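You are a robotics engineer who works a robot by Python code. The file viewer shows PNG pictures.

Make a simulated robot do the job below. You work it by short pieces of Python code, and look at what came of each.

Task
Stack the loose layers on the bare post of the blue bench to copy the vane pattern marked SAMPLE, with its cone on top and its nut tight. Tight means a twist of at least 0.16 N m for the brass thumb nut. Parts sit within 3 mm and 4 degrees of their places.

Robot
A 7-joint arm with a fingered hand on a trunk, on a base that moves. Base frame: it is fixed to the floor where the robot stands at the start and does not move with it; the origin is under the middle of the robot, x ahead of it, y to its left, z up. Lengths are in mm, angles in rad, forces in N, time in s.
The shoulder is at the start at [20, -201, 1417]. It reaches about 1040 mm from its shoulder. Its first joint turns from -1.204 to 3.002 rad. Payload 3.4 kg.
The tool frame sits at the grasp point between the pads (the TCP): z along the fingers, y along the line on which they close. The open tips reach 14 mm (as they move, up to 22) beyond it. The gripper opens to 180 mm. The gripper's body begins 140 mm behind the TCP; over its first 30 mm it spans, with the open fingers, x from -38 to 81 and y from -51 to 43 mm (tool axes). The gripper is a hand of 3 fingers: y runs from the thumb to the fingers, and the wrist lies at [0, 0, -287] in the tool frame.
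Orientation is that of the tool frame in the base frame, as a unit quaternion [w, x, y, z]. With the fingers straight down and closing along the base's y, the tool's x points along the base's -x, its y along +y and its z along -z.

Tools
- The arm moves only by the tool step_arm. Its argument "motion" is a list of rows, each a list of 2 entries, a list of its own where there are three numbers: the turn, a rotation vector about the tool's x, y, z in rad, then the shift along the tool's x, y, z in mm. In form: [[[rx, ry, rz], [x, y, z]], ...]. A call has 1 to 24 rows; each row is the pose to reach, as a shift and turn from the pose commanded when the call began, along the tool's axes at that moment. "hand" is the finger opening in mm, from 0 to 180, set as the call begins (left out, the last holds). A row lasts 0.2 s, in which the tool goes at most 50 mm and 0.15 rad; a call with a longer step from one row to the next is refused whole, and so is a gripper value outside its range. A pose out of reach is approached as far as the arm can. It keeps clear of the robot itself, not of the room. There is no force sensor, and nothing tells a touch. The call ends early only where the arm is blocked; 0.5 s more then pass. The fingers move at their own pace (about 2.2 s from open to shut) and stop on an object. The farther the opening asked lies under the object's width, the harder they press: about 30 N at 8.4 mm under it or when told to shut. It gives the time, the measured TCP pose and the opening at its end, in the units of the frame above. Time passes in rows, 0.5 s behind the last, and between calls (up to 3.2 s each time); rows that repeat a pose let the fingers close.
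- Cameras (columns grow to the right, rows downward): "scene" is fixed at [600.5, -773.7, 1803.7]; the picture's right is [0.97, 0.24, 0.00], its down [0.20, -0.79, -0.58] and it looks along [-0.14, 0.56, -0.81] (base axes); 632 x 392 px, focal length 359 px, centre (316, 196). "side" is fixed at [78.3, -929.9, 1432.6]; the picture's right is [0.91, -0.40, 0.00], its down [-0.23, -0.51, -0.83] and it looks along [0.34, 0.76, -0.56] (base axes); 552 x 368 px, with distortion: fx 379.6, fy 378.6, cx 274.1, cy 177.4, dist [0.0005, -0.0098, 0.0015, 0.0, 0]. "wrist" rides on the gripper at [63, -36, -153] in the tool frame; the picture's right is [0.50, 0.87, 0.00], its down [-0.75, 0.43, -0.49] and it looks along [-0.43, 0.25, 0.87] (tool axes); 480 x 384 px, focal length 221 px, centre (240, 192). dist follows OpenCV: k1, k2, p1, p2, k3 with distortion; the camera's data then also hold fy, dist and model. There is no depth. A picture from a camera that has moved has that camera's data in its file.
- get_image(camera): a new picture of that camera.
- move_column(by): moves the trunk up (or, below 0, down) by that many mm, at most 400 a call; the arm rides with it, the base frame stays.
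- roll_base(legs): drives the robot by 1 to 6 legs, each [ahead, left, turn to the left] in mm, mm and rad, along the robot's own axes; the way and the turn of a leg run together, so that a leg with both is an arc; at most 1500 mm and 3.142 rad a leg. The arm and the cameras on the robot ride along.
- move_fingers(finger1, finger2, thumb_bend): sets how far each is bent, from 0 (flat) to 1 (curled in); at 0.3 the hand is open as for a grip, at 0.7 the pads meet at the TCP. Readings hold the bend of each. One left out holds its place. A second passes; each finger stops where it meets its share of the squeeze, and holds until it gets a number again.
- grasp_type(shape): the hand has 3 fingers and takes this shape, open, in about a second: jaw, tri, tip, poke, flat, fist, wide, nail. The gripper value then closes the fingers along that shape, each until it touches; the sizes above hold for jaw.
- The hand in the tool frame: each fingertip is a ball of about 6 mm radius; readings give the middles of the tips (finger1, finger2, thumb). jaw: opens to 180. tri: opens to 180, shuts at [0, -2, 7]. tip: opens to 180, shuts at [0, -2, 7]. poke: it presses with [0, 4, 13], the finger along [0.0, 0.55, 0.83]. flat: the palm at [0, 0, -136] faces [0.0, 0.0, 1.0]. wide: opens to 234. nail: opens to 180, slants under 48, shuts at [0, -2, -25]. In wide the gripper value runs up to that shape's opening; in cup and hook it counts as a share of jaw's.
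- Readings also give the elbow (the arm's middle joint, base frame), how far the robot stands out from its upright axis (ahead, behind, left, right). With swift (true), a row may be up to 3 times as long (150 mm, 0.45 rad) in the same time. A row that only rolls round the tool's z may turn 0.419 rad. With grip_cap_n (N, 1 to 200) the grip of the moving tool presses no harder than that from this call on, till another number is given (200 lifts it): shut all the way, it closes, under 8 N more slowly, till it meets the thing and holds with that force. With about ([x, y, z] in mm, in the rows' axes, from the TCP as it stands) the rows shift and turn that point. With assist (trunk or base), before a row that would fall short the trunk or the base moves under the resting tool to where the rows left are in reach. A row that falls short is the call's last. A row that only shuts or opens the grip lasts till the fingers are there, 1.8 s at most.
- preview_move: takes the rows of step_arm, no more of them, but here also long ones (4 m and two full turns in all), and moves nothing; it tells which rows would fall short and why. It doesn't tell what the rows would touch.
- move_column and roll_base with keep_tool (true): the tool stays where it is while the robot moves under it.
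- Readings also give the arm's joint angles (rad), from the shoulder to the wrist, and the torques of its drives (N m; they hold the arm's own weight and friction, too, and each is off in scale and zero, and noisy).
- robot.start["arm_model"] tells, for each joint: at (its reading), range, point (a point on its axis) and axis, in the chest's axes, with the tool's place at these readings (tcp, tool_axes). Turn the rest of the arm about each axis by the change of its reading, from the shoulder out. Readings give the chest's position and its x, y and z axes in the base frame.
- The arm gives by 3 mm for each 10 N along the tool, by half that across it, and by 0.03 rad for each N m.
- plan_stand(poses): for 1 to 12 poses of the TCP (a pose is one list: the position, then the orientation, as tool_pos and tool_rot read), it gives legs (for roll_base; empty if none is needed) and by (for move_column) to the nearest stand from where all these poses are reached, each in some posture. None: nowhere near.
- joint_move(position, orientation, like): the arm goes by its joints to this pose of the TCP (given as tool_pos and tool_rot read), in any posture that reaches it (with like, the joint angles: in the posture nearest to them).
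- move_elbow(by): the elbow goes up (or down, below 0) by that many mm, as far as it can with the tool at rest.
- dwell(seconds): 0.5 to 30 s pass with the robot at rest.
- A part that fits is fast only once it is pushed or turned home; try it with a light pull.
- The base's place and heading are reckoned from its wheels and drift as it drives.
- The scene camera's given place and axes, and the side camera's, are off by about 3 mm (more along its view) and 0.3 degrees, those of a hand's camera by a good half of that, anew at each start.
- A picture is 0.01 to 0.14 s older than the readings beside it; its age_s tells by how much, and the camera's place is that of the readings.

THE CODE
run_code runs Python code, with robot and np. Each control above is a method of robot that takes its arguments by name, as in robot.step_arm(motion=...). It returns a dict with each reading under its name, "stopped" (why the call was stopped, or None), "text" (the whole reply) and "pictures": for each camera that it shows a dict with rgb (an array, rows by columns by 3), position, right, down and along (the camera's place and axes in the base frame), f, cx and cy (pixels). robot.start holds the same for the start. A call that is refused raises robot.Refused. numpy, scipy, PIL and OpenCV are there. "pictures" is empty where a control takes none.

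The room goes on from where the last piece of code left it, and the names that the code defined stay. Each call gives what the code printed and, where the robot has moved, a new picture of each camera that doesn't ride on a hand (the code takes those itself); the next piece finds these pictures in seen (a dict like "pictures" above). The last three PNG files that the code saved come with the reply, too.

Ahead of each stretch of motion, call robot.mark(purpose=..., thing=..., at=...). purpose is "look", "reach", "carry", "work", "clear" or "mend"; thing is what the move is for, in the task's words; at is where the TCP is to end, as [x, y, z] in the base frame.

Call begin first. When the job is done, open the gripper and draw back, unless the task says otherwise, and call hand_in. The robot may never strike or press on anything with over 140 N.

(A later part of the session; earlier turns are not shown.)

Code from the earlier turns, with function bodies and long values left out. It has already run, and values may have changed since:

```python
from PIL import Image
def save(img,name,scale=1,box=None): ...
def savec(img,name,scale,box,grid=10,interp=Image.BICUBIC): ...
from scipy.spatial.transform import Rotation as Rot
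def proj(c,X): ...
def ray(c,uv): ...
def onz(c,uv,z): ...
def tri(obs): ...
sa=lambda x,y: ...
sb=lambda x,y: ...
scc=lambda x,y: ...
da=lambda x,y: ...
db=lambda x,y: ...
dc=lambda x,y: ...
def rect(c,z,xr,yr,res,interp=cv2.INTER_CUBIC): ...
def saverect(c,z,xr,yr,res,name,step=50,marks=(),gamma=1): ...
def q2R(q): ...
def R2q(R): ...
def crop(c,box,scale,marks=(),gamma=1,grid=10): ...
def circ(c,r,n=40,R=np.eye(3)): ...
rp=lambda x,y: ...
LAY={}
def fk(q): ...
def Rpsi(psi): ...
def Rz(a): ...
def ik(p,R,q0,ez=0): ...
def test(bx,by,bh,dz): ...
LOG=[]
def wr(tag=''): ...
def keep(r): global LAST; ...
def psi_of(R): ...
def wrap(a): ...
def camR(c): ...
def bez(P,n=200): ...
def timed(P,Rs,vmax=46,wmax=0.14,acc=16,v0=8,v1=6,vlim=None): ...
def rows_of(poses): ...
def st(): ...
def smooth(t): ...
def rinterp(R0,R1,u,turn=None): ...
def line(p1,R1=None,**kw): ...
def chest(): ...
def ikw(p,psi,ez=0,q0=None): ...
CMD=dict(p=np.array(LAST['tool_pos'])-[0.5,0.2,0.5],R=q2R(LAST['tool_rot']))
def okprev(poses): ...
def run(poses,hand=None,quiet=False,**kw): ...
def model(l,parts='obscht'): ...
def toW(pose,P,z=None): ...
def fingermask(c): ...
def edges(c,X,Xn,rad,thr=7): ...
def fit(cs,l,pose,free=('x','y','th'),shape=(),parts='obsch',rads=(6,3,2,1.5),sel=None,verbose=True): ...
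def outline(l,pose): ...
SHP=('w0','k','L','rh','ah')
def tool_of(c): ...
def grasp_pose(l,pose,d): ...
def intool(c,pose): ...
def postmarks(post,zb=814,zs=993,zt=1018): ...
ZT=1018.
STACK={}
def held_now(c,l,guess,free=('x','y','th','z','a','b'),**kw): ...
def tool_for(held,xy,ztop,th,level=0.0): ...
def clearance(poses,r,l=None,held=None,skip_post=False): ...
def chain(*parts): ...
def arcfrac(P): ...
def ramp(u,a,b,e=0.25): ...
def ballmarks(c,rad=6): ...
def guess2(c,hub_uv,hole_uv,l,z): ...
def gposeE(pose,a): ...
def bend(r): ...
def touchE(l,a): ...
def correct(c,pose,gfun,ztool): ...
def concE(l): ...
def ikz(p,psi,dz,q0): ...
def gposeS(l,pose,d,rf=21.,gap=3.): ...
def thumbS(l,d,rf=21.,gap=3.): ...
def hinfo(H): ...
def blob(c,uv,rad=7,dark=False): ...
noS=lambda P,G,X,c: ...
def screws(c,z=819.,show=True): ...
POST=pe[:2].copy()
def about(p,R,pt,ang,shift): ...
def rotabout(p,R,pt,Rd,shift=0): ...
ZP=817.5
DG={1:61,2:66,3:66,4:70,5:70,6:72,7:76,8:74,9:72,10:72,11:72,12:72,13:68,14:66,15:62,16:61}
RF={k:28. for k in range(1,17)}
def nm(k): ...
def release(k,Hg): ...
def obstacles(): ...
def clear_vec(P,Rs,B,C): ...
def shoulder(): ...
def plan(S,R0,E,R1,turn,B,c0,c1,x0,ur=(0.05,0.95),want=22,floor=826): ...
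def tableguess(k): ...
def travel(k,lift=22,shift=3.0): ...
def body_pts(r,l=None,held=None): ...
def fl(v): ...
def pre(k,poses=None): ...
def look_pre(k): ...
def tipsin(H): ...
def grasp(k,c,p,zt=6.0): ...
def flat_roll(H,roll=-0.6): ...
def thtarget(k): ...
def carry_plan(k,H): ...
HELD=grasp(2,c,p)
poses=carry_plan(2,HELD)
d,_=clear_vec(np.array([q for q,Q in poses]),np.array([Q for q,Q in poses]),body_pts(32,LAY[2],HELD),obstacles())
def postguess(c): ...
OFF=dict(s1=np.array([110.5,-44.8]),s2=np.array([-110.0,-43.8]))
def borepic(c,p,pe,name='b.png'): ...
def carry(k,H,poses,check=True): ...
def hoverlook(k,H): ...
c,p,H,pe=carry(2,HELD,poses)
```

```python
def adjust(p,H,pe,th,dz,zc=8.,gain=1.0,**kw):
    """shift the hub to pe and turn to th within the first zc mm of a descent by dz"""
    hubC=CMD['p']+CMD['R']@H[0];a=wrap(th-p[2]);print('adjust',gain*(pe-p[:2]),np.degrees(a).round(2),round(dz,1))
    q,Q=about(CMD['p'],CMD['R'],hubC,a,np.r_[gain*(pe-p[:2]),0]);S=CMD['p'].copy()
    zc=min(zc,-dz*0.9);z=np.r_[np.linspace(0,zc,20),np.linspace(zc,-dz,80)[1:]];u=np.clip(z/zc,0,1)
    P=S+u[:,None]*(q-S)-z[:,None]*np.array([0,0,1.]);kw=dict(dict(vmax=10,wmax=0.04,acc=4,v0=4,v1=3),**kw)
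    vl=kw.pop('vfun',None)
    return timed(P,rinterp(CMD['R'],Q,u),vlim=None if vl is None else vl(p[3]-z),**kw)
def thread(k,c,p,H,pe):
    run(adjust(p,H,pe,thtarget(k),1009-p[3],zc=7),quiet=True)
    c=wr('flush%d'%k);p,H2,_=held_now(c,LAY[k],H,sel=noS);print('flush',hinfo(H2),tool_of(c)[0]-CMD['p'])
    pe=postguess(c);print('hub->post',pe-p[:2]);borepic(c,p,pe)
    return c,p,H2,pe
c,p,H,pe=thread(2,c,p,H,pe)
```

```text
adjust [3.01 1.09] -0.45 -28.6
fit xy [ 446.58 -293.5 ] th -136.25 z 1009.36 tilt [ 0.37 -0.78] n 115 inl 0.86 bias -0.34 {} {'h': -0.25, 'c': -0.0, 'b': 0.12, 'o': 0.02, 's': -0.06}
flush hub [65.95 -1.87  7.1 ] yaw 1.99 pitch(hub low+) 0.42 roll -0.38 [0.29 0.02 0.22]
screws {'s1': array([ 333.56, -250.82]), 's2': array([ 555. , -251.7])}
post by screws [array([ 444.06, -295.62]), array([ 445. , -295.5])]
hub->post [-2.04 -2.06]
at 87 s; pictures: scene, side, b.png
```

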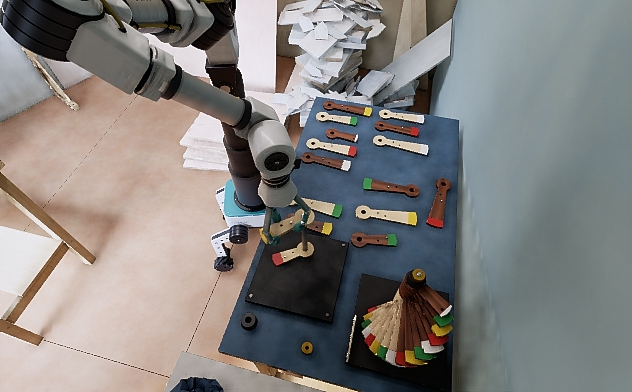

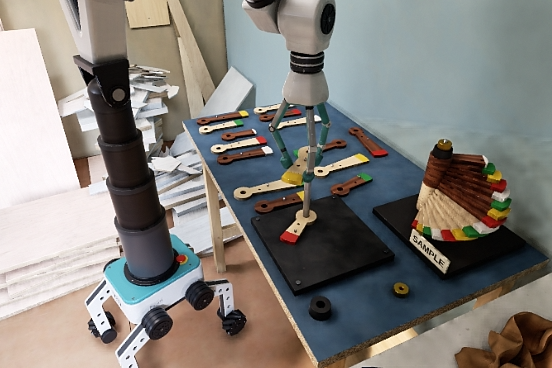

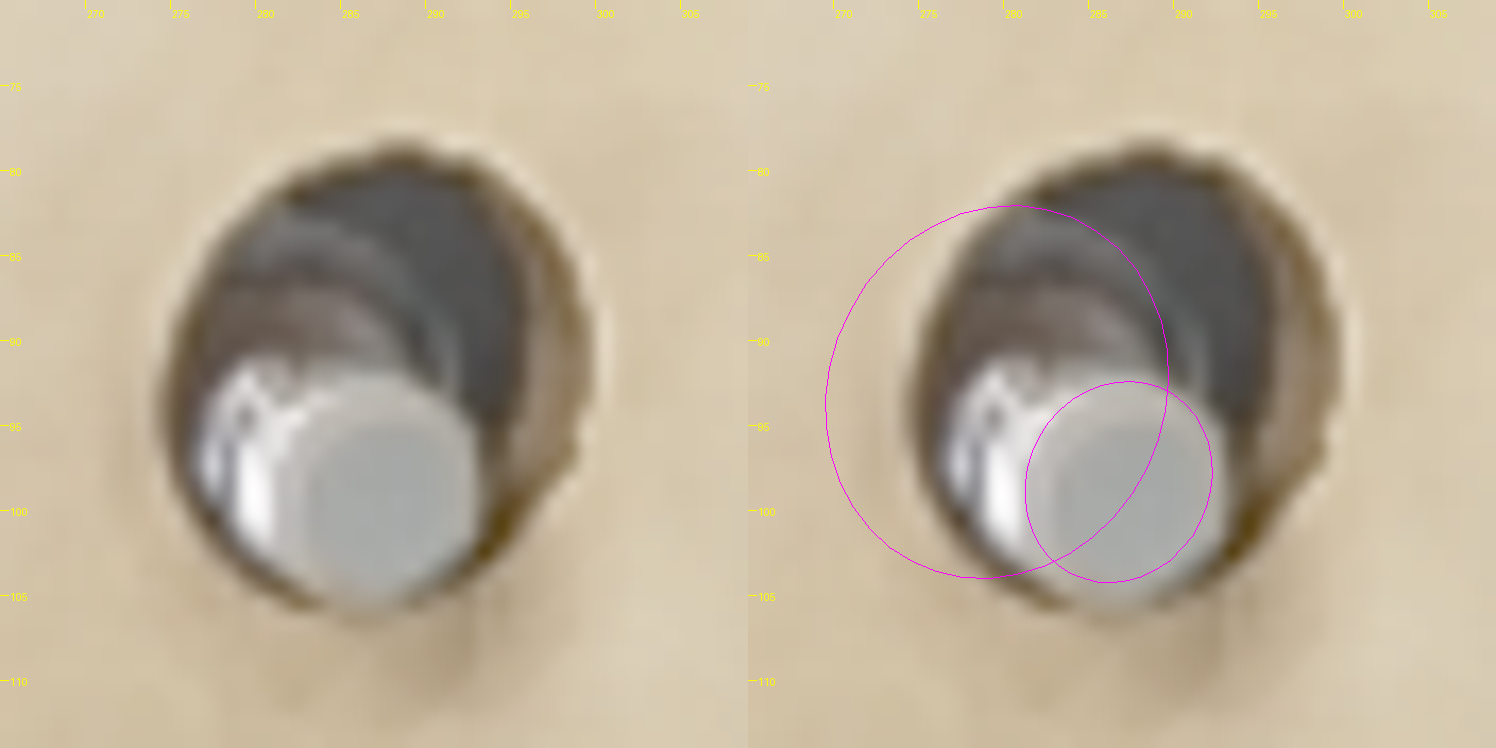

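```python
import inspect
print(p,hinfo(H),pe,POST,OFF,STACK)
for k in LAY: print(k,{a:(np.round(b,3) if not isinstance(b,(str,dict)) else b) for a,b in LAY[k].items()},DG.get(k) if isinstance(DG,dict) else DG[k],RF[k])
st()
cc=wr('now');save(cc['rgb'],'a.png',2)
save(robot.get_image(camera='scene')['pictures']['scene']['rgb'],'b.png',2)
```

```text
[ 446.58 -293.5    -2.38 1009.36    0.01   -0.01] hub [65.95 -1.87  7.1 ] yaw 1.99 pitch(hub low+) 0.42 roll -0.38 [ 444.53 -295.56] [ 444.45 -295.55] {'s1': array([110.5, -44.8]), 's2': array([-110. ,  -43.8])} {1: array([ 444.01, -294.56,   -2.51,  827.07,    0.  ,    0.  ])}
1 {'h': array([403.64, -21.82]), 'th': np.float64(-0.164), 'L': np.float64(101.945), 'rh': np.float64(38.008), 'rp': np.float64(65.7), 'ah': np.float64(-0.057), 'ap': np.float64(0.061), 'w0': np.float64(12.164), 'k': np.float64(0.076), 'band': np.float64(28.0)} 61 28.0
2 {'h': array([601.82, 121.36]), 'th': np.float64(0.091), 'L': np.float64(123.445), 'rh': np.float64(65.844), 'rp': np.float64(41.6), 'ah': np.float64(-0.059), 'ap': np.float64(0.061), 'w0': np.float64(12.118), 'k': np.float64(0.078), 'band': np.float64(28.0), 'pose': array([599.43, 123.15,   0.1 , 808.07,   0.  ,   0.  ])} 66 28.0
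3 {'h': array([359.55, 308.64]), 'th': np.float64(0.003), 'L': np.float64(139.864), 'rh': np.int64(42), 'rp': np.float64(69.6), 'ah': np.float64(-0.061), 'ap': np.float64(0.061), 'w0': np.float64(12.1), 'k': np.float64(0.076), 'band': np.float64(28.0)} 66 28.0
4 {'h': array([605.  , 383.18]), 'th': np.float64(0.032), 'L': np.float64(154.035), 'rh': np.float64(68.6), 'rp': np.float64(44.6), 'ah': np.float64(-0.061), 'ap': np.float64(0.061), 'w0': np.float64(12.1), 'k': np.float64(0.076), 'band': np.float64(28.0)} 70 28.0
5 {'h': array([359.09, 152.73]), 'th': np.float64(-0.035), 'L': np.float64(167.24), 'rh': np.float64(45.6), 'rp': np.int64(73), 'ah': np.float64(-0.061), 'ap': np.float64(0.061), 'w0': np.float64(12.1), 'k': np.float64(0.076), 'band': np.float64(28.0)} 70 28.0
6 {'h': array([ 596.82, -108.64]), 'th': np.float64(0.083), 'L': np.float64(173.197), 'rh': np.float64(71.4), 'rp': np.float64(47.4), 'ah': np.float64(-0.061), 'ap': np.float64(0.061), 'w0': np.float64(12.1), 'k': np.float64(0.076), 'band': np.float64(28.0)} 72 28.0
7 {'h': array([ 348.64, -109.09]), 'th': np.float64(-0.094), 'L': np.float64(177.926), 'rh': np.float64(46.4), 'rp': np.int64(75), 'ah': np.float64(-0.061), 'ap': np.float64(0.061), 'w0': np.float64(12.1), 'k': np.float64(0.076), 'band': np.float64(28.0)} 76 28.0
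8 {'h': array([603.64, 230.  ]), 'th': np.float64(-0.045), 'L': np.float64(182.319), 'rh': np.int64(76), 'rp': np.float64(51.4), 'ah': np.float64(-0.061), 'ap': np.float64(0.061), 'w0': np.float64(12.1), 'k': np.float64(0.076), 'band': np.float64(28.0)} 74 28.0
9 {'h': array([848.18,  74.55]), 'th': np.float64(-1.691), 'L': np.float64(183.482), 'rh': np.float64(50.4), 'rp': np.int64(74), 'ah': np.float64(-0.061), 'ap': np.float64(0.061), 'w0': np.float64(12.1), 'k': np.float64(0.076), 'band': np.float64(28.0)} 72 28.0
10 {'h': array([371.36, 381.82]), 'th': np.float64(-0.013), 'L': np.float64(175.333), 'rh': np.float64(77.8), 'rp': np.float64(53.7), 'ah': np.float64(-0.061), 'ap': np.float64(0.061), 'w0': np.float64(12.1), 'k': np.float64(0.076), 'band': np.float64(28.0)} 72 28.0
11 {'h': array([743.18,  21.82]), 'th': np.float64(-3.079), 'L': np.float64(166.553), 'rh': np.float64(52.7), 'rp': np.int64(80), 'ah': np.float64(-0.061), 'ap': np.float64(0.061), 'w0': np.float64(12.1), 'k': np.float64(0.076), 'band': np.float64(28.0)} 72 28.0
12 {'h': array([358.18,  80.91]), 'th': np.float64(-0.037), 'L': np.float64(158.155), 'rh': np.int64(81), 'rp': np.int64(57), 'ah': np.float64(-0.061), 'ap': np.float64(0.061), 'w0': np.float64(12.1), 'k': np.float64(0.076), 'band': np.float64(28.0)} 72 28.0
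13 {'h': array([596.82, 313.18]), 'th': np.float64(-0.028), 'L': np.float64(145.83), 'rh': np.int64(56), 'rp': np.float64(83.5), 'ah': np.float64(-0.061), 'ap': np.float64(0.061), 'w0': np.float64(12.1), 'k': np.float64(0.076), 'band': np.float64(28.0)} 68 28.0
14 {'h': array([ 377.27, -194.54]), 'th': np.float64(-0.031), 'L': np.float64(131.745), 'rh': np.float64(84.4), 'rp': np.int64(57), 'ah': np.float64(-0.061), 'ap': np.float64(0.061), 'w0': np.float64(12.1), 'k': np.float64(0.076), 'band': np.float64(28.0)} 66 28.0
15 {'h': array([ 601.36, -211.82]), 'th': np.float64(0.212), 'L': np.float64(115.201), 'rh': np.int64(58), 'rp': np.float64(86.7), 'ah': np.float64(-0.061), 'ap': np.float64(0.061), 'w0': np.float64(12.1), 'k': np.float64(0.076), 'band': np.float64(28.0)} 62 24.0
16 {'h': array([417.27, 225.  ]), 'th': np.float64(-0.053), 'L': np.float64(101.372), 'rh': np.int64(88), 'rp': np.int64(0), 'ah': np.float64(-0.061), 'ap': np.float64(0.061), 'w0': np.float64(12.1), 'k': np.float64(0.076), 'band': np.float64(11.0)} 61 22.0
t 86.6 pos [ 401.8 -340.8 1015.8] err [ 0.16  1.24 -0.87] psi 45.65 roterr(deg) [-0.19  0.17 -0.16] w 34.1
   tips [[28.6, 16.0, 7.8], [-26.0, 17.9, 8.3], [0.2, -25.8, 7.9]] q [0.632, 2.265, -1.346, 2.417, 1.543, -0.799, 1.339] tq [-1.61, 15.71, 6.18, -0.93, -0.7, 0.07, -0.01]
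at 87 s; pictures: a.png, b.png
```

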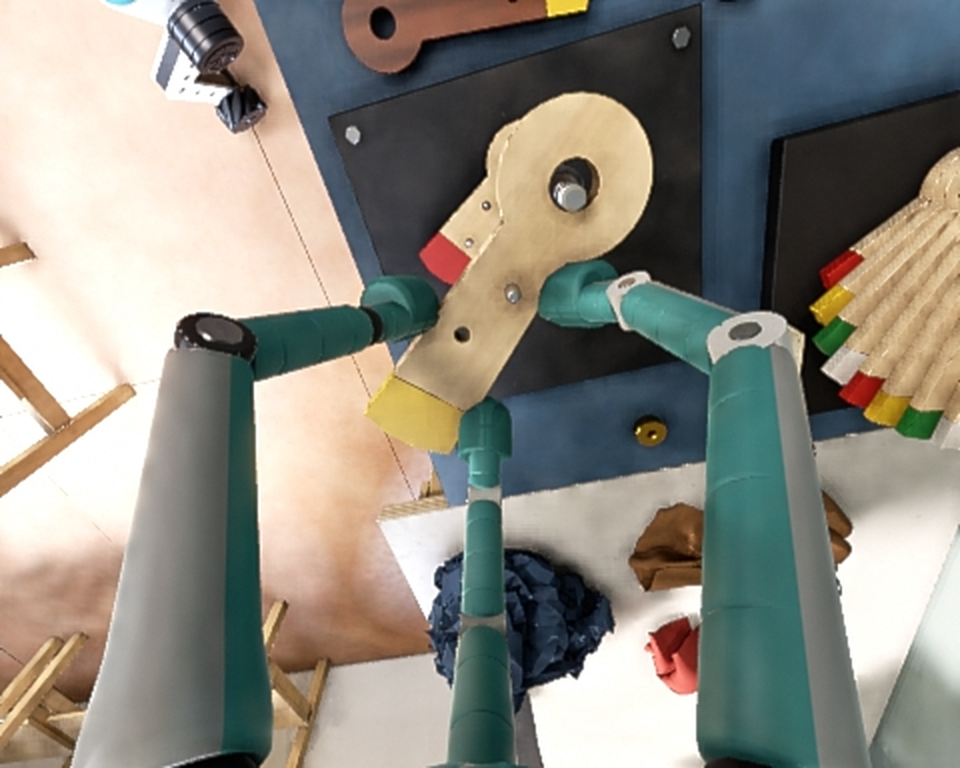

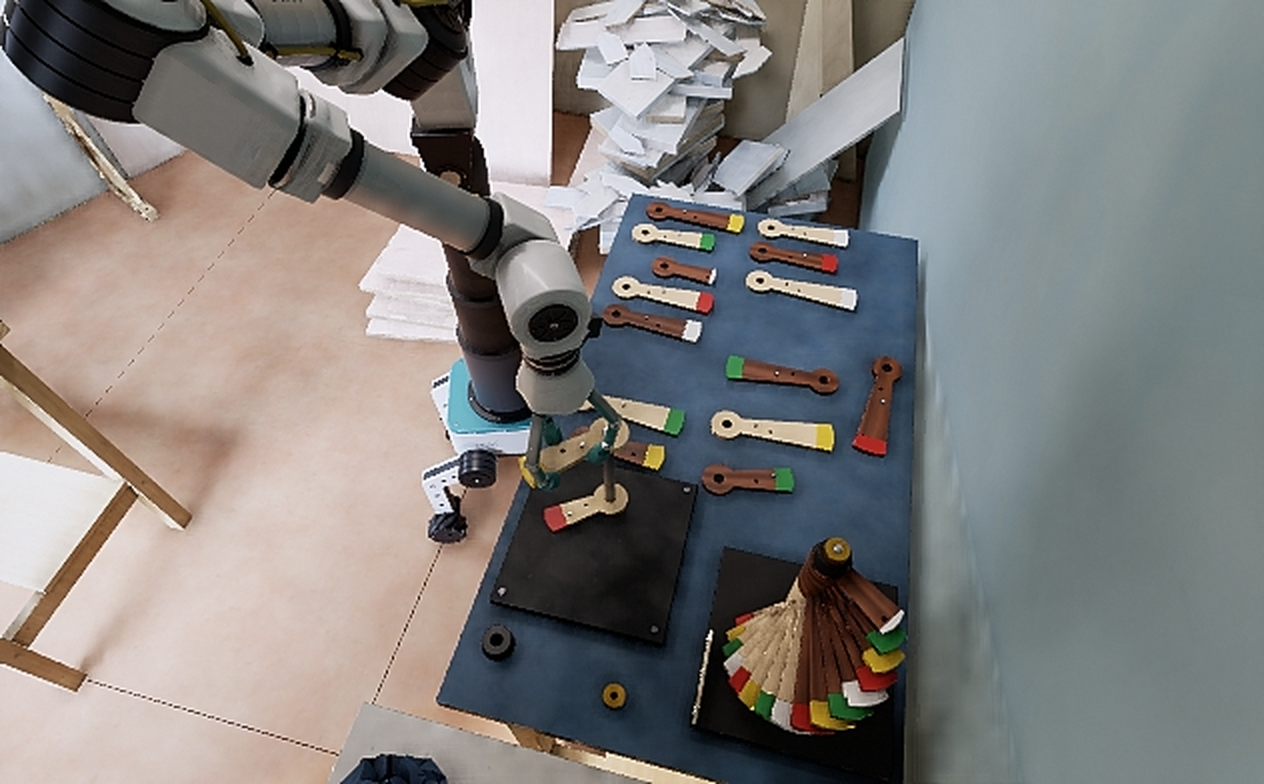

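```python
LAY[7]['h']=np.array([347.7,-113.8]);LAY[7]['th']=np.radians(-3.85)
robot.mark(purpose='carry',thing=nm(2),at=fl([399.6,-344.1,844]))
run(adjust(p,H,pe,thtarget(2),982-p[3],zc=2.5,vmax=7,acc=2.5,v0=3))
c=wr('on2');p,H2,_=held_now(c,LAY[2],H,sel=noS);print('on',hinfo(H2),tool_of(c)[0]-CMD['p'])
pe=postguess(c);print('hub->post',pe-p[:2]);borepic(c,p,pe);save(c['rgb'],'a.png',2)
```

```text
adjust [-2.04 -2.06] -0.16 -27.4
t 88.3 pos [ 400.1 -341.1  988.7] err [ 0.65  2.86 -0.61] psi 45.54 roterr(deg) [-0.19  0.17 -0.1 ] w 34.2
   tips [[28.6, 16.0, 7.8], [-26.0, 17.9, 8.3], [0.2, -25.8, 7.9]] q [0.613, 2.22, -1.412, 2.4, 1.45, -0.745, 1.389] tq [-1.43, 15.6, 5.74, -1.08, -0.66, 0.07, -0.03]
fit xy [ 443.53 -295.73] th -136.54 z 981.91 tilt [ 1.4 -0.2] n 112 inl 0.78 bias -0.46 {} {'h': -0.28, 'c': -0.01, 'b': 0.09, 'o': 0.03, 's': -0.01}
on hub [65.91 -1.71  6.21] yaw 2.14 pitch(hub low+) -0.14 roll -1.33 [-0.8  -0.02 -0.79]
screws {'s1': array([ 333.7 , -250.81]), 's2': array([ 554.33, -252.04])}
post by screws [array([ 444.2 , -295.61]), array([ 444.33, -295.84])]
hub->post [0.73 0.01]
at 88 s; pictures: scene, side, b.png, a.png
```

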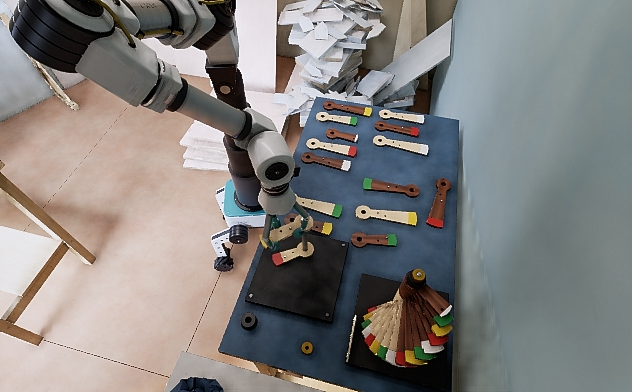

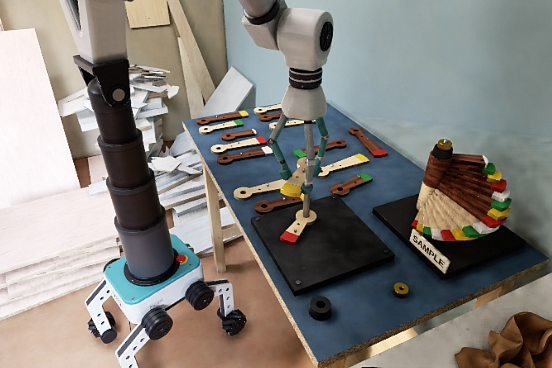

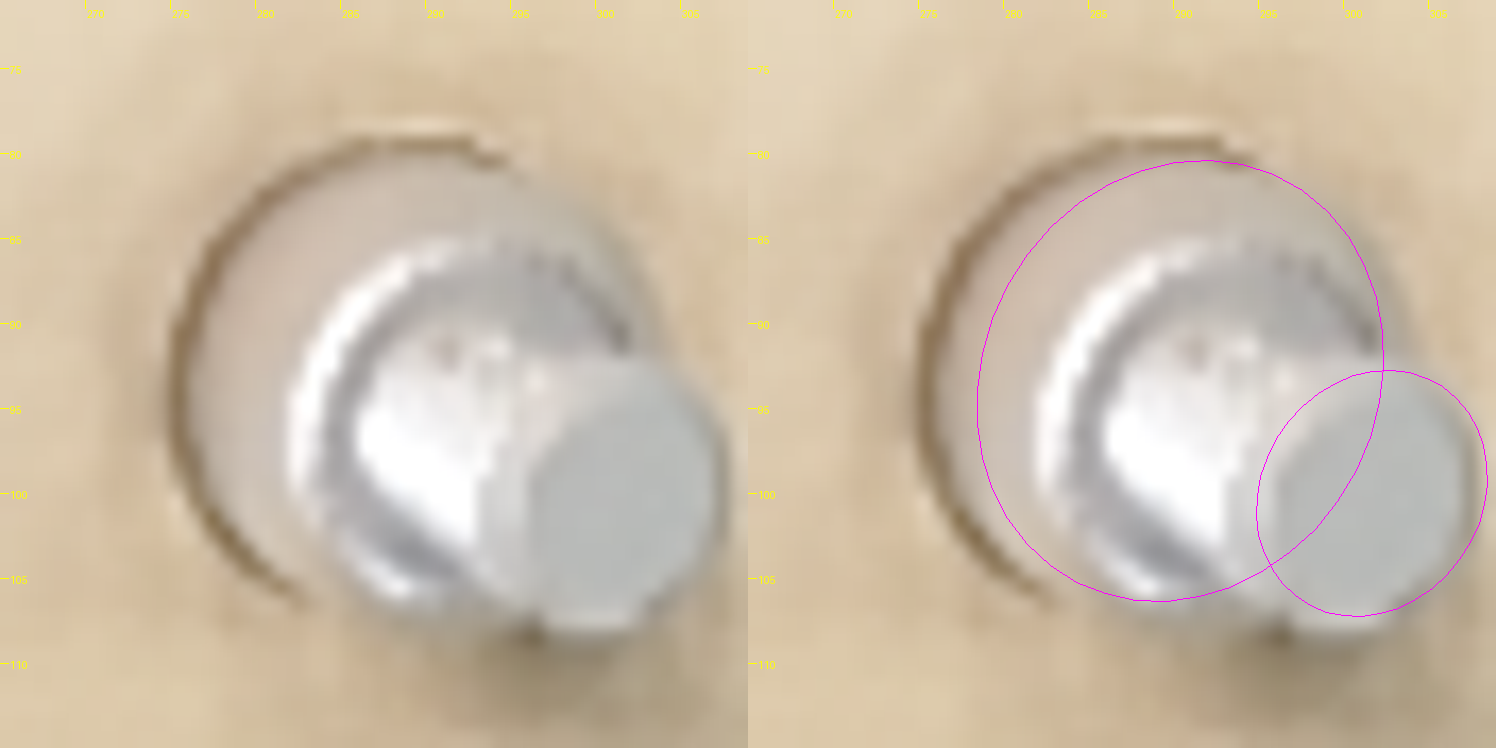

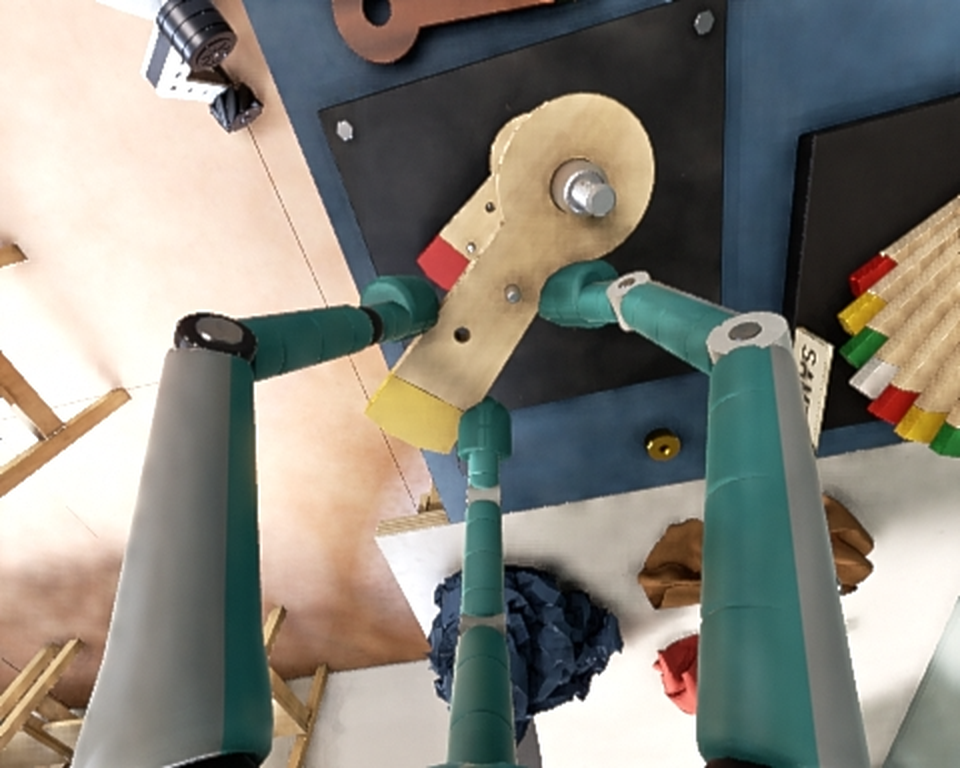

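```python
def slide(k,p,H,pe,gain=0.6,above=9.5):
    zt=ZP+10*k+above
    run(adjust(p,H,pe,thtarget(k),zt-p[3],zc=15,gain=gain,vmax=24,acc=6,v0=5,v1=4))
    c=wr('abv%d'%k);p,H2,_=held_now(c,LAY[k],H,sel=noS);print('above',hinfo(H2),tool_of(c)[0]-CMD['p'])
    pe=postguess(c);print('hub->post',pe-p[:2],'dth',np.degrees(wrap(thtarget(k)-p[2])).round(2))
    return c,p,H2,pe
def pinpic(k,c,p,name='b.png'):
    l=LAY[k];hp=toW(p,np.array([l['rh']*np.array([np.cos(l['ah']),np.sin(l['ah'])])]))[0]
    u=proj(c,hp).astype(int);box=(u[0]-14,u[1]-14,u[0]+14,u[1]+14)
    l0=LAY[k-1];pp=toW(STACK[k-1],np.array([l0['rp']*np.array([np.cos(l0['ap']),np.sin(l0['ap'])])]))[0]
    a=crop(c,box,20,[],gamma=0.55,grid=5);b=crop(c,box,20,[circ([*pp[:2],ZP+10*(k-1)+6.5],2.6)],gamma=0.55,grid=5)
    im=Image.new('RGB',(a.width*2,a.height));im.paste(a,(0,0));im.paste(b,(a.width,0));im.save(name)
    print('hole',hp,'pin',pp)
H=H2
c,p,H,pe=slide(2,p,H,pe)
pinpic(2,c,p);crop(c,(110,20,370,290),4,outline(LAY[2],p)+outline(LAY[1],STACK[1])[:1]).save('a.png')
```

```text
adjust [0.44 0.  ] 0.13 -134.9
t 90.7 pos [ 399.7 -343.5  853.1] err [-0.3   0.56 -1.3 ] psi 45.65 roterr(deg) [-0.19  0.17 -0.12] w 34.2
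   tips [[29.0, 15.2, 7.9], [-26.0, 17.9, 8.3], [0.2, -25.8, 7.9]] q [0.578, 1.916, -1.679, 2.204, 1.026, -0.565, 1.681] tq [0.55, 17.76, 4.05, 0.19, -0.43, -0.24, 0.03]
fit xy [ 444.56 -296.46] th -135.72 z 847.85 tilt [1.36 0.58] n 91 inl 0.87 bias -0.13 {} {'h': -0.06, 'c': -0.03, 'b': 0.16, 'o': 0.02, 's': -0.03}
above hub [65.92 -2.98  5.75] yaw 1.39 pitch(hub low+) -0.84 roll -1.33 [ 0.64 -1.62 -0.49]
screws {'s1': array([ 334.3 , -250.23])}
post by screws [array([ 444.8 , -295.03])]
hub->post [0.24 1.43] dth -0.7
hole [ 394.82 -339.6   847.1 ] pin [ 393.62 -336.71  827.07]
at 91 s; pictures: scene, side, b.png, a.png
```

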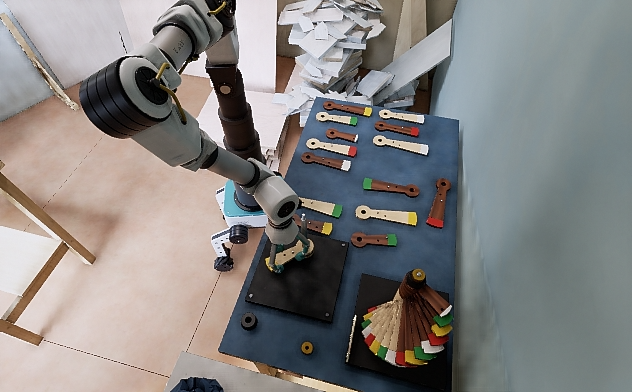

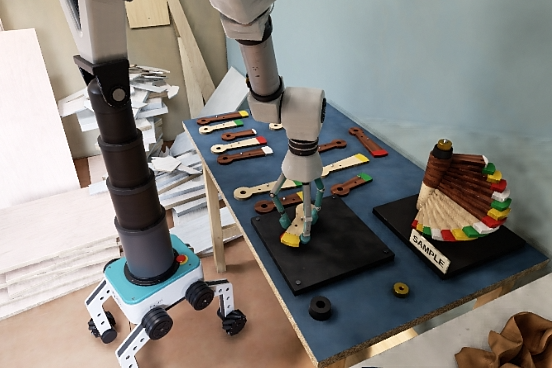

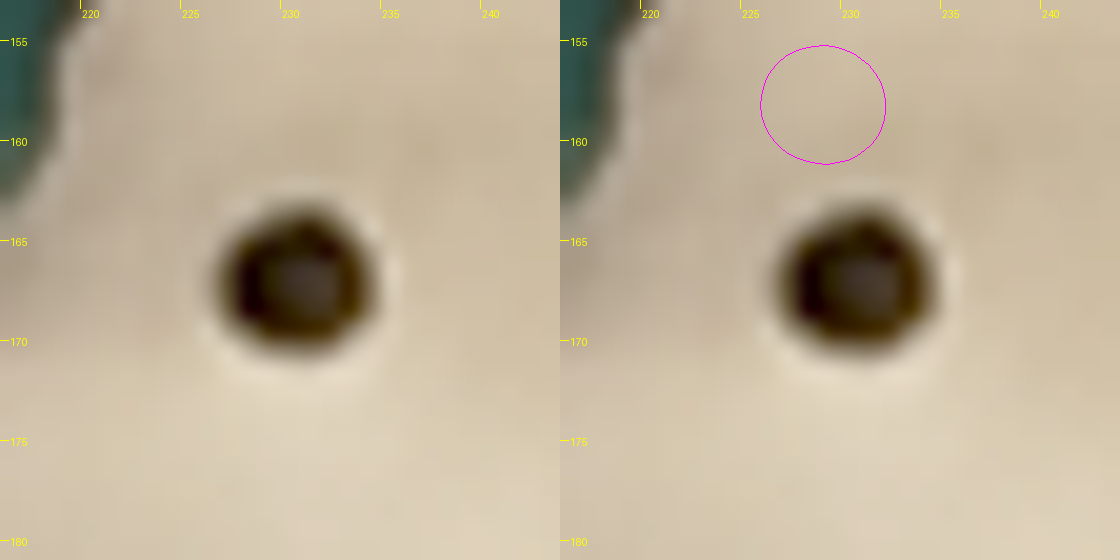

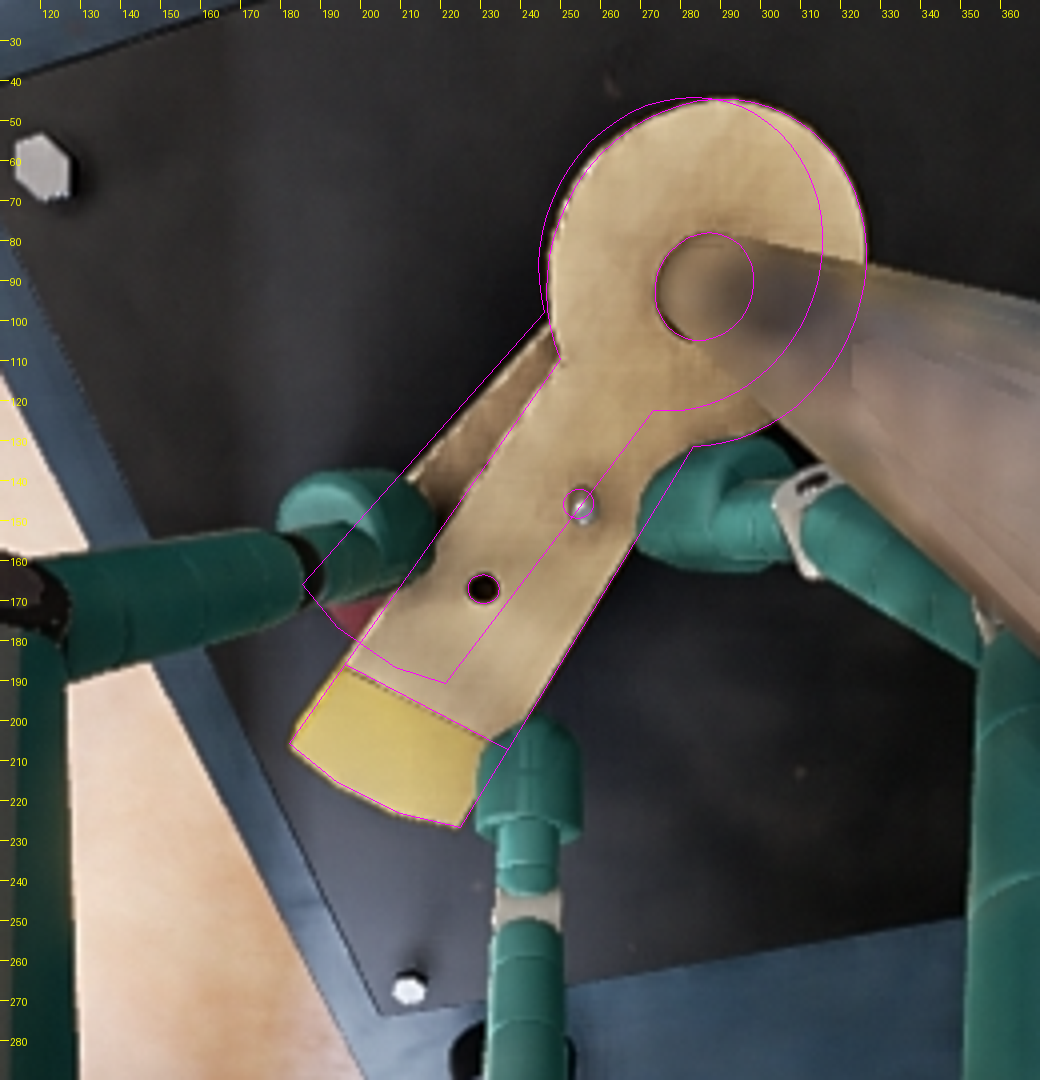

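```python
def seat(k,p,H,pe,gain=0.5,extra=0.5):
    run(adjust(p,H,pe,thtarget(k),ZP+10*k-extra-p[3],zc=2.5,gain=gain,vmax=3.5,acc=2,v0=2.5,v1=2))
    c=wr('seat%d'%k);p,H2,_=held_now(c,LAY[k],H,sel=noS);print('seat',hinfo(H2),tool_of(c)[0]-CMD['p'],'z-want %.2f'%(p[3]-ZP-10*k),'dth %.2f'%np.degrees(wrap(thtarget(k)-p[2])))
    return c,p,H2
c,p,H=seat(2,p,H,pe)
pinpic(2,c,p);crop(c,(110,20,370,290),4,outline(LAY[2],p)+outline(LAY[1],STACK[1])[:1]).save('a.png')
```

```text
adjust [0.12 0.72] -0.7 -10.9
t 92.3 pos [ 399.  -343.6  843. ] err [-0.53 -0.79 -0.54] psi 45.18 roterr(deg) [-0.   0.   0.1] w 34.2
   tips [[29.0, 15.2, 7.9], [-26.0, 17.9, 8.3], [0.2, -25.8, 7.9]] q [0.579, 1.894, -1.698, 2.187, 0.997, -0.553, 1.714] tq [0.69, 16.93, 4.27, 0.24, -0.47, -0.02, 0.01]
fit xy [ 443.62 -294.26] th -136.26 z 838.72 tilt [1.73 0.67] n 92 inl 0.91 bias -0.19 {} {'h': 0.05, 'c': 0.02, 'b': 0.23, 'o': 0.03, 's': -0.06}
seat hub [65.82 -2.88  5.79] yaw 1.44 pitch(hub low+) -0.80 roll -1.70 [-0.24 -0.17  1.12] z-want 1.22 dth -0.16
hole [ 393.48 -336.94  837.84] pin [ 393.62 -336.71  827.07]
at 92 s; pictures: scene, side, b.png, a.png
```

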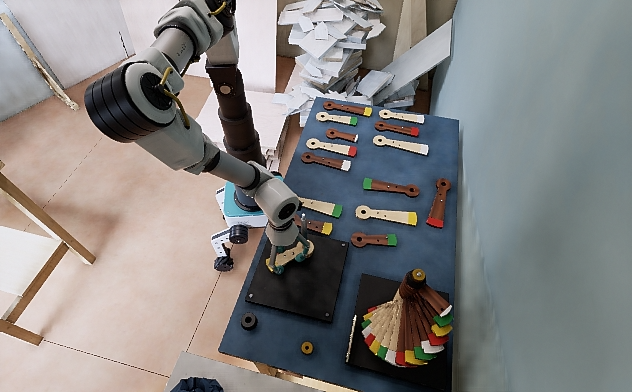

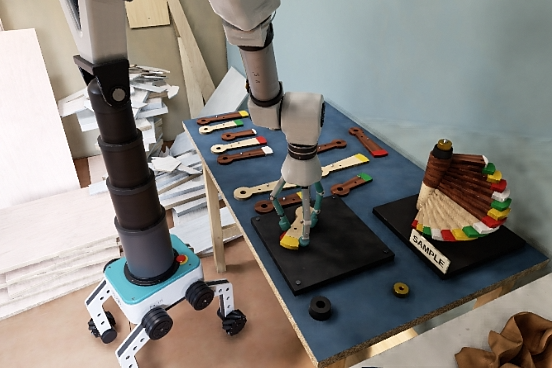

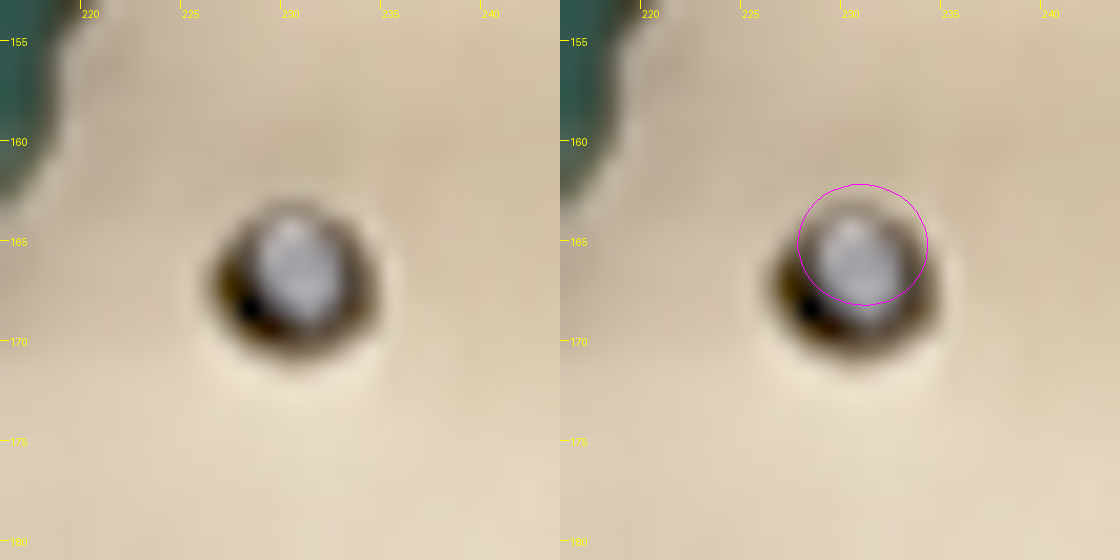

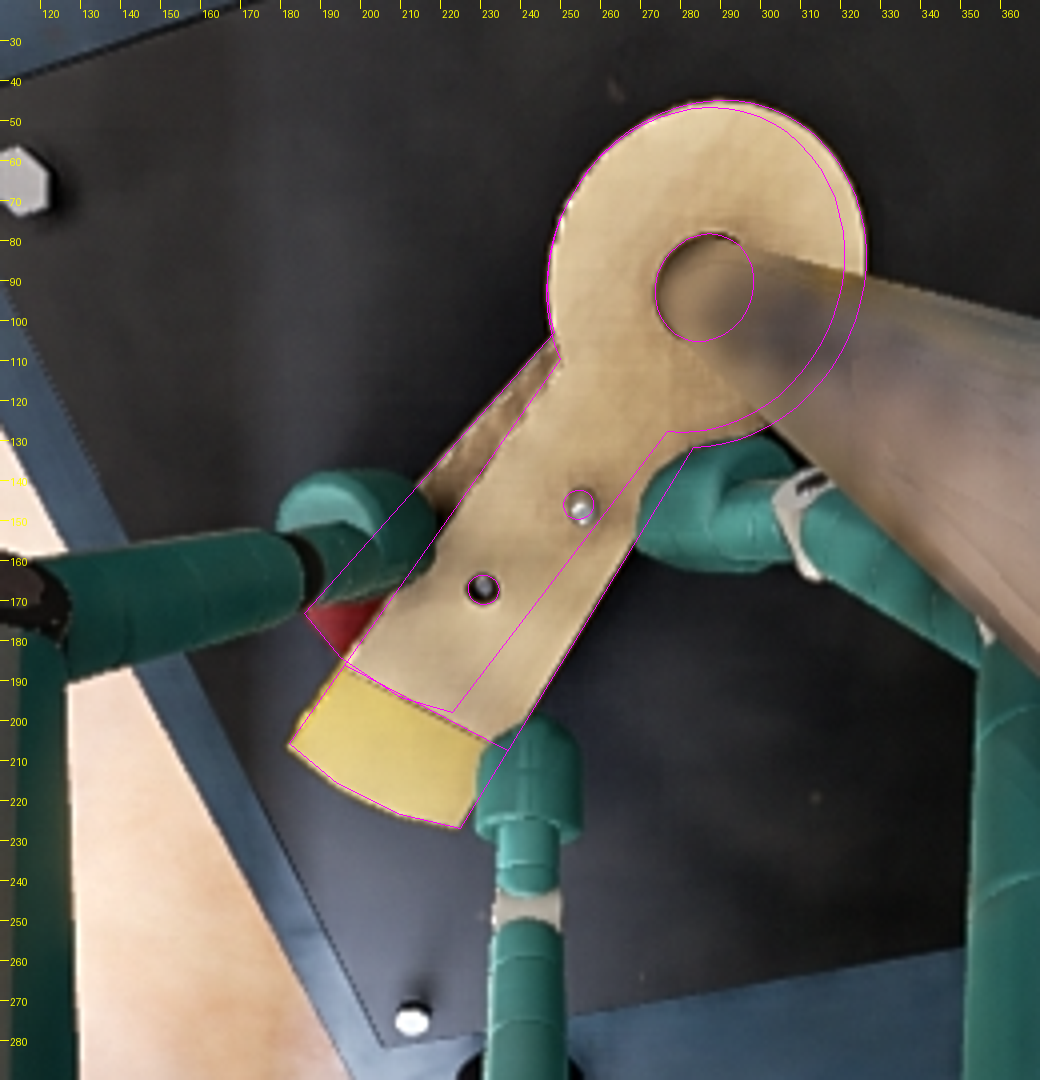

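```python
c,p,H=release(2,H)
pinpic(2,c,p);crop(c,(110,20,370,290),4,outline(LAY[2],p)+outline(LAY[1],STACK[1])[:1]).save('a.png')
poses=travel(3);print(len(poses),okprev(poses))
for q,Q in poses: print(q,round(np.degrees(psi_of(Q))))
```

```text
t 93.8 pos [ 400.4 -344.9  842.3] err [ 0.87 -2.09 -1.24] psi 45.28 roterr(deg) [-0.26  0.02  0.21] w 49.7
   tips [[25.7, 15.9, 7.4], [-27.0, 15.2, 7.7], [-0.3, -41.8, 8.2]] q [0.578, 1.892, -1.698, 2.185, 0.991, -0.555, 1.714] tq [-0.01, 16.29, 3.95, 2.2, -0.07, 0.13, 0.09]
fit xy [ 443.89 -296.47] th -137.28 z 837.46 tilt [0. 0.] n 97 inl 0.81 bias -0.07 {} {'h': 0.08, 'c': 0.11, 'b': 0.54, 'o': -0.18, 's': -0.09}
fit xy [ 443.7  -296.42] th -137.26 z 838.05 tilt [3.66 0.53] n 97 inl 0.92 bias -0.19 {} {'h': -0.0, 'c': -0.01, 'b': 0.32, 'o': -0.01, 's': -0.05}
hub [66.42 -3.82  5.21] yaw 2.52 pitch(hub low+) -0.24 roll 0.14
  tip in layer [39.82 21.49 -1.98]
  tip in layer [92.5  23.11 -2.06]
  tip in layer [ 68.34 -35.01  -2.8 ]
hole [ 392.99 -338.24  837.46] pin [ 393.62 -336.71  827.07]
len 903 pen 7.2 minclear 21.7 zmax 990
25 True
[ 401.65 -344.93  846.76] 45
[ 401.65 -344.93  859.47] 45
[ 407.61 -352.37  885.19] 45
[ 431.85 -366.21  917.19] 46
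[ 463.8  -375.07  947.95] 50
[ 499.31 -370.85  974.05] 57
[ 528.06 -346.39  987.86] 65
[ 543.74 -308.91  989.38] 73
[ 549.94 -268.77  984.76] 81
[ 550.91 -228.49  977.59] 89
[ 548.69 -188.47  969.27] 97
[ 544.29 -148.74  960.41] 105
[ 538.3  -109.26  951.35] 113
[531.1  -69.99 942.28] 121
[522.92 -30.89 933.32] 129
[513.93   8.08 924.56] 136
[504.28  46.95 916.05] 144
[494.05  85.73 907.82] 152
[483.32 124.44 899.88] 160
[472.16 163.08 892.21] 168
[460.23 202.99 884.44] 176
[447.1  245.54 876.  ] -178
[434.25 286.09 866.62] -176
[425.56 313.   856.26] -175
[422.98 320.93 845.  ] -175
at 94 s; pictures: scene, side, b.png, a.png
```

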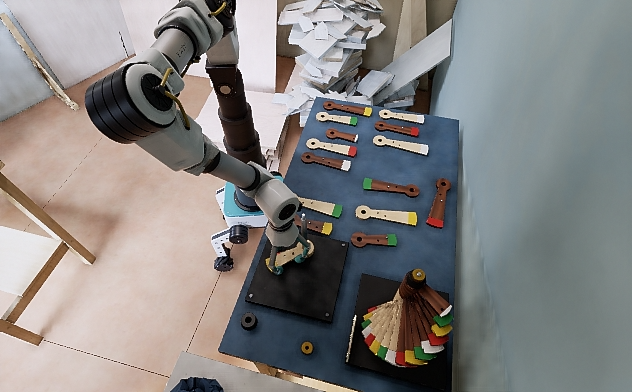

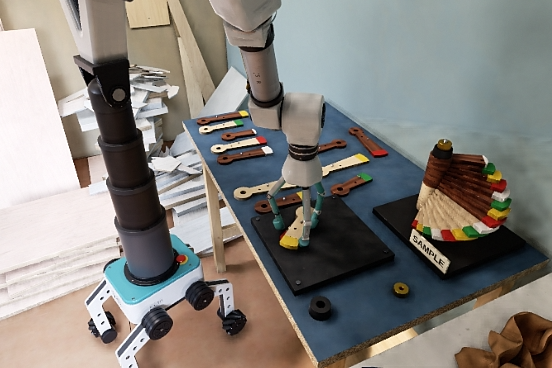

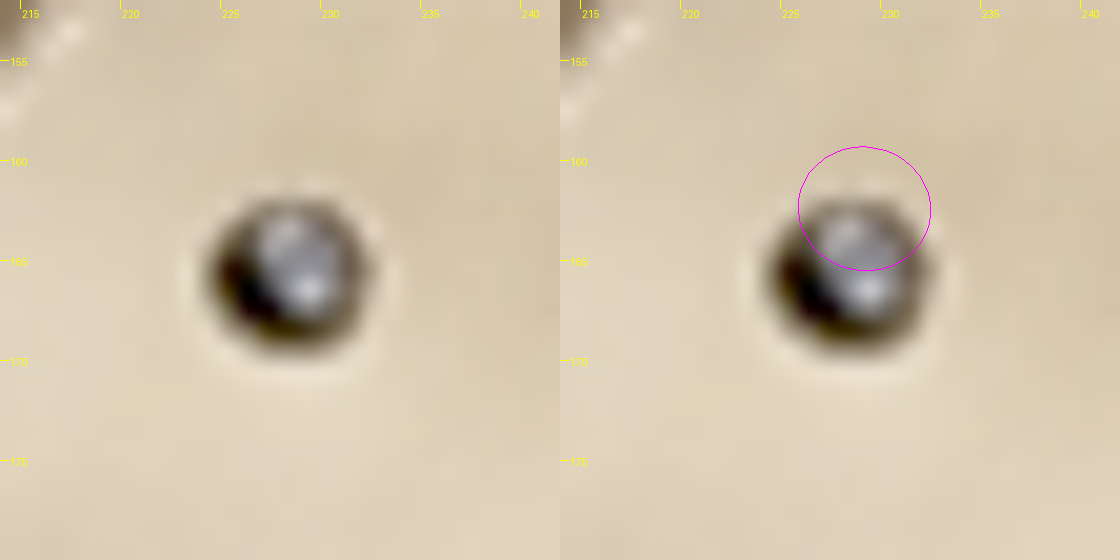

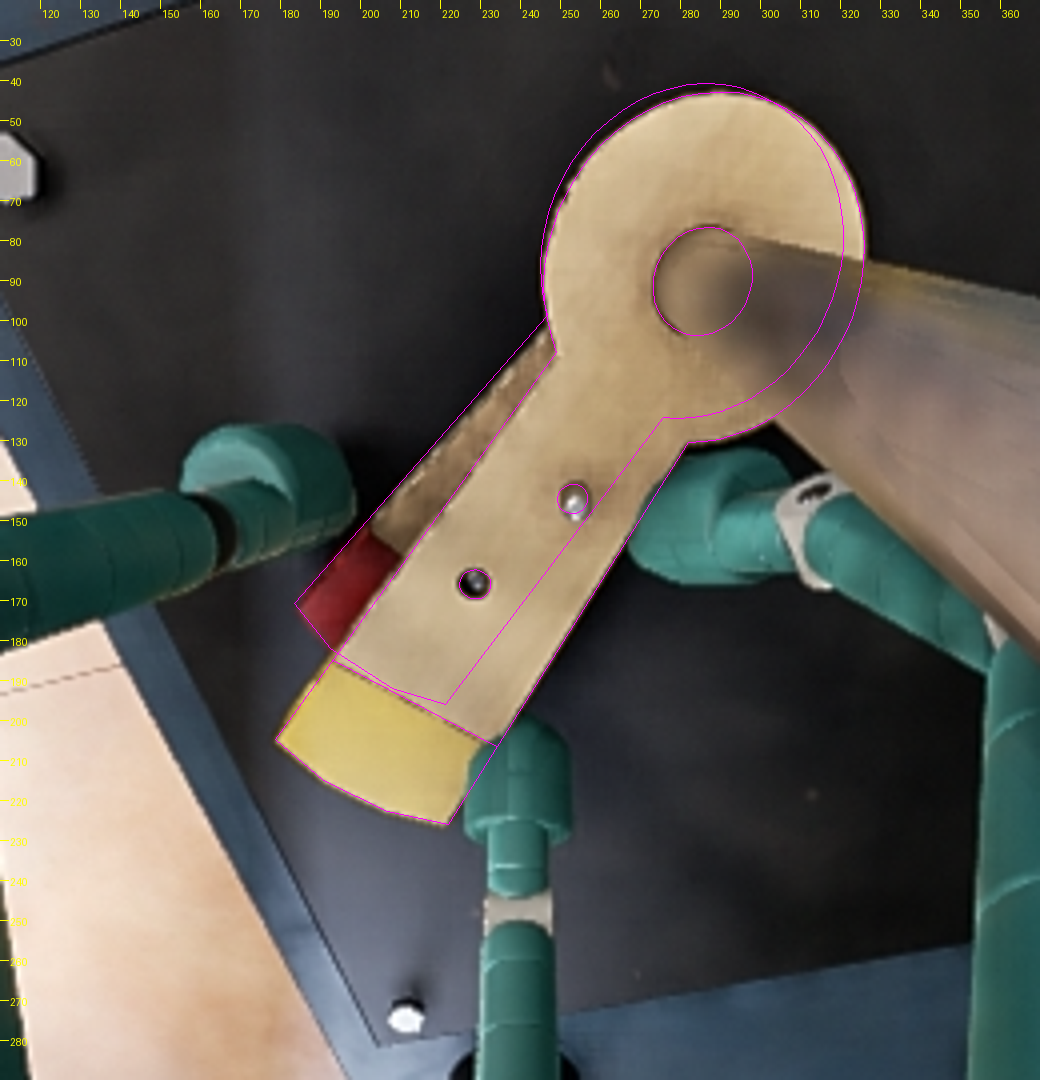

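```python
def travel(k,lift=22,shift=2.0,rise=3.,off=150):
    """from the stack to above layer k"""
    g,gR=gposeS(LAY[k],tableguess(k),DG[k],RF[k]);g[2]=845
    S0_=CMD['p'].copy();R0=CMD['R'];S1=S0_+R0[:,1]*shift+[0,0,rise];S=S1+[0,0,lift-rise]
    turn=(psi_of(gR)-psi_of(R0)+np.radians(off))%(2*np.pi)-np.radians(off)
    B=body_pts(34);B[12:18,1]-=10
    P,Rs=plan(S,R0,g,gR,turn,B,np.array([0,0,50.])-R0[:,0]*15,np.array([0,0,60.]),[[[560,-480,max(S[2]+40,900)],[640,-150,max(S[2]+20,920)]],[[500,-380,1150],[600,-100,1050]]],ur=(0.03,0.97))
    P0=chain(np.linspace(S0_,S1,8),np.linspace(S1,S,15))
    PP=chain(P0,P);RR=np.r_[[R0]*(len(P0)-1),Rs]
    vl=np.r_[np.full(8,4.5),np.full(len(PP)-8,46.)]
    print('turn',np.degrees(turn))
    return timed(PP,RR,v0=4,v1=7,acc=16,vlim=vl)
poses=travel(3,shift=5.0,rise=1.0)
for q,Q in poses[:6]: print(q,round(np.degrees(psi_of(Q))))
c,p,ok=pre(3,poses)
print([(x.get('width'),x.get('fingertips'),x.get('shape')) for x in LOG[:12]])
```

```text
len 903 pen 11.9 minclear 21.6 zmax 990
turn 139.45656745785797
[ 402.6  -345.88  844.41] 45
[ 403.07 -346.34  854.1 ] 45
[ 405.75 -350.96  878.71] 45
[ 427.6  -364.82  910.62] 46
[ 458.84 -374.97  942.34] 49
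[ 494.48 -373.19  970.28] 56
t 100.0 pos [425.8 321.3 840.1] err [ 2.82  0.37 -4.9 ] psi -175.64 roterr(deg) [-0.35  0.1  -0.17] w 49.1
   tips [[25.7, 15.9, 7.4], [-26.6, 15.7, 7.1], [0.2, -42.2, 8.3]] q [0.827, 0.325, -1.482, 1.932, 0.857, -1.665, 0.227] tq [16.8, -1.32, 7.78, 4.84, -0.91, 0.02, -0.04]
elbow [444.0, -41.4, 1119.0]
fit xy [355.74 307.55] th 1.72 z 810.16 tilt [0. 0.] n 184 inl 0.95 bias -0.11 {} {'h': -0.42, 'c': -0.36, 'b': -0.04, 's': -0.01, 'o': 0.08, 'S': -0.05}
fit xy [355.66 307.64] th 1.72 z 809.42 tilt [0. 0.] n 187 inl 0.99 bias -0.07 {'w0': 12.119, 'k': 0.076, 'L': 140.726, 'rh': 40.855, 'ah': -3.48} {'h': -0.05, 'c': -0.03, 'b': 0.04, 's': 0.0, 'o': 0.0, 'S': -0.02}
pre ok True hub [69.71 -7.79 31.83] yaw 2.58 pitch(hub low+) 0.27 roll -0.39 [ 1.76 -0.07 -4.15]
[(179.8, [[83.5, 48.7, 6.4], [-83.0, 48.4, 7.8], [-0.3, -96.7, 7.6]], 'jaw'), (179.8, [[83.5, 48.7, 6.4], [-83.0, 48.4, 7.8], [-0.3, -96.7, 7.6]], 'jaw'), (179.8, [[83.5, 48.7, 6.4], [-83.0, 48.4, 7.8], [-0.3, -96.7, 7.6]], 'jaw'), (75.9, [[39.5, 21.6, 7.2], [-37.6, 21.4, 7.9], [0.7, -44.8, 6.2]], 'jaw'), (71.7, [[35.8, 21.7, 7.9], [-37.1, 21.5, 7.2], [-0.6, -41.9, 6.9]], 'jaw'), (71.4, [[36.3, 19.6, 6.4], [-37.1, 21.5, 7.2], [-0.6, -41.9, 6.9]], 'jaw'), (71.5, [[37.0, 21.4, 6.5], [-37.1, 21.5, 7.2], [-0.6, -41.9, 6.9]], 'jaw'), (71.4, [[36.7, 21.7, 7.0], [-37.0, 20.3, 6.7], [-0.6, -41.9, 6.9]], 'jaw'), (38.7, [[4.0, 13.1, 1.6], [-5.1, 14.0, 1.3], [0.0, -26.4, 6.5]], 'jaw'), (62.8, [[32.4, 19.6, 6.5], [-31.0, 18.7, 7.4], [0.3, -40.1, 7.4]], 'jaw'), (35.7, [[28.0, 15.5, 5.6], [-28.6, 16.4, 5.6], [-0.4, -26.9, 6.8]], 'fingers'), (32.3, [[20.7, 14.2, 6.5], [-23.0, 13.8, 5.9], [0.4, -28.3, 8.1]], 'fingers')]
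at 100 s; pictures: scene, side, a.png
```

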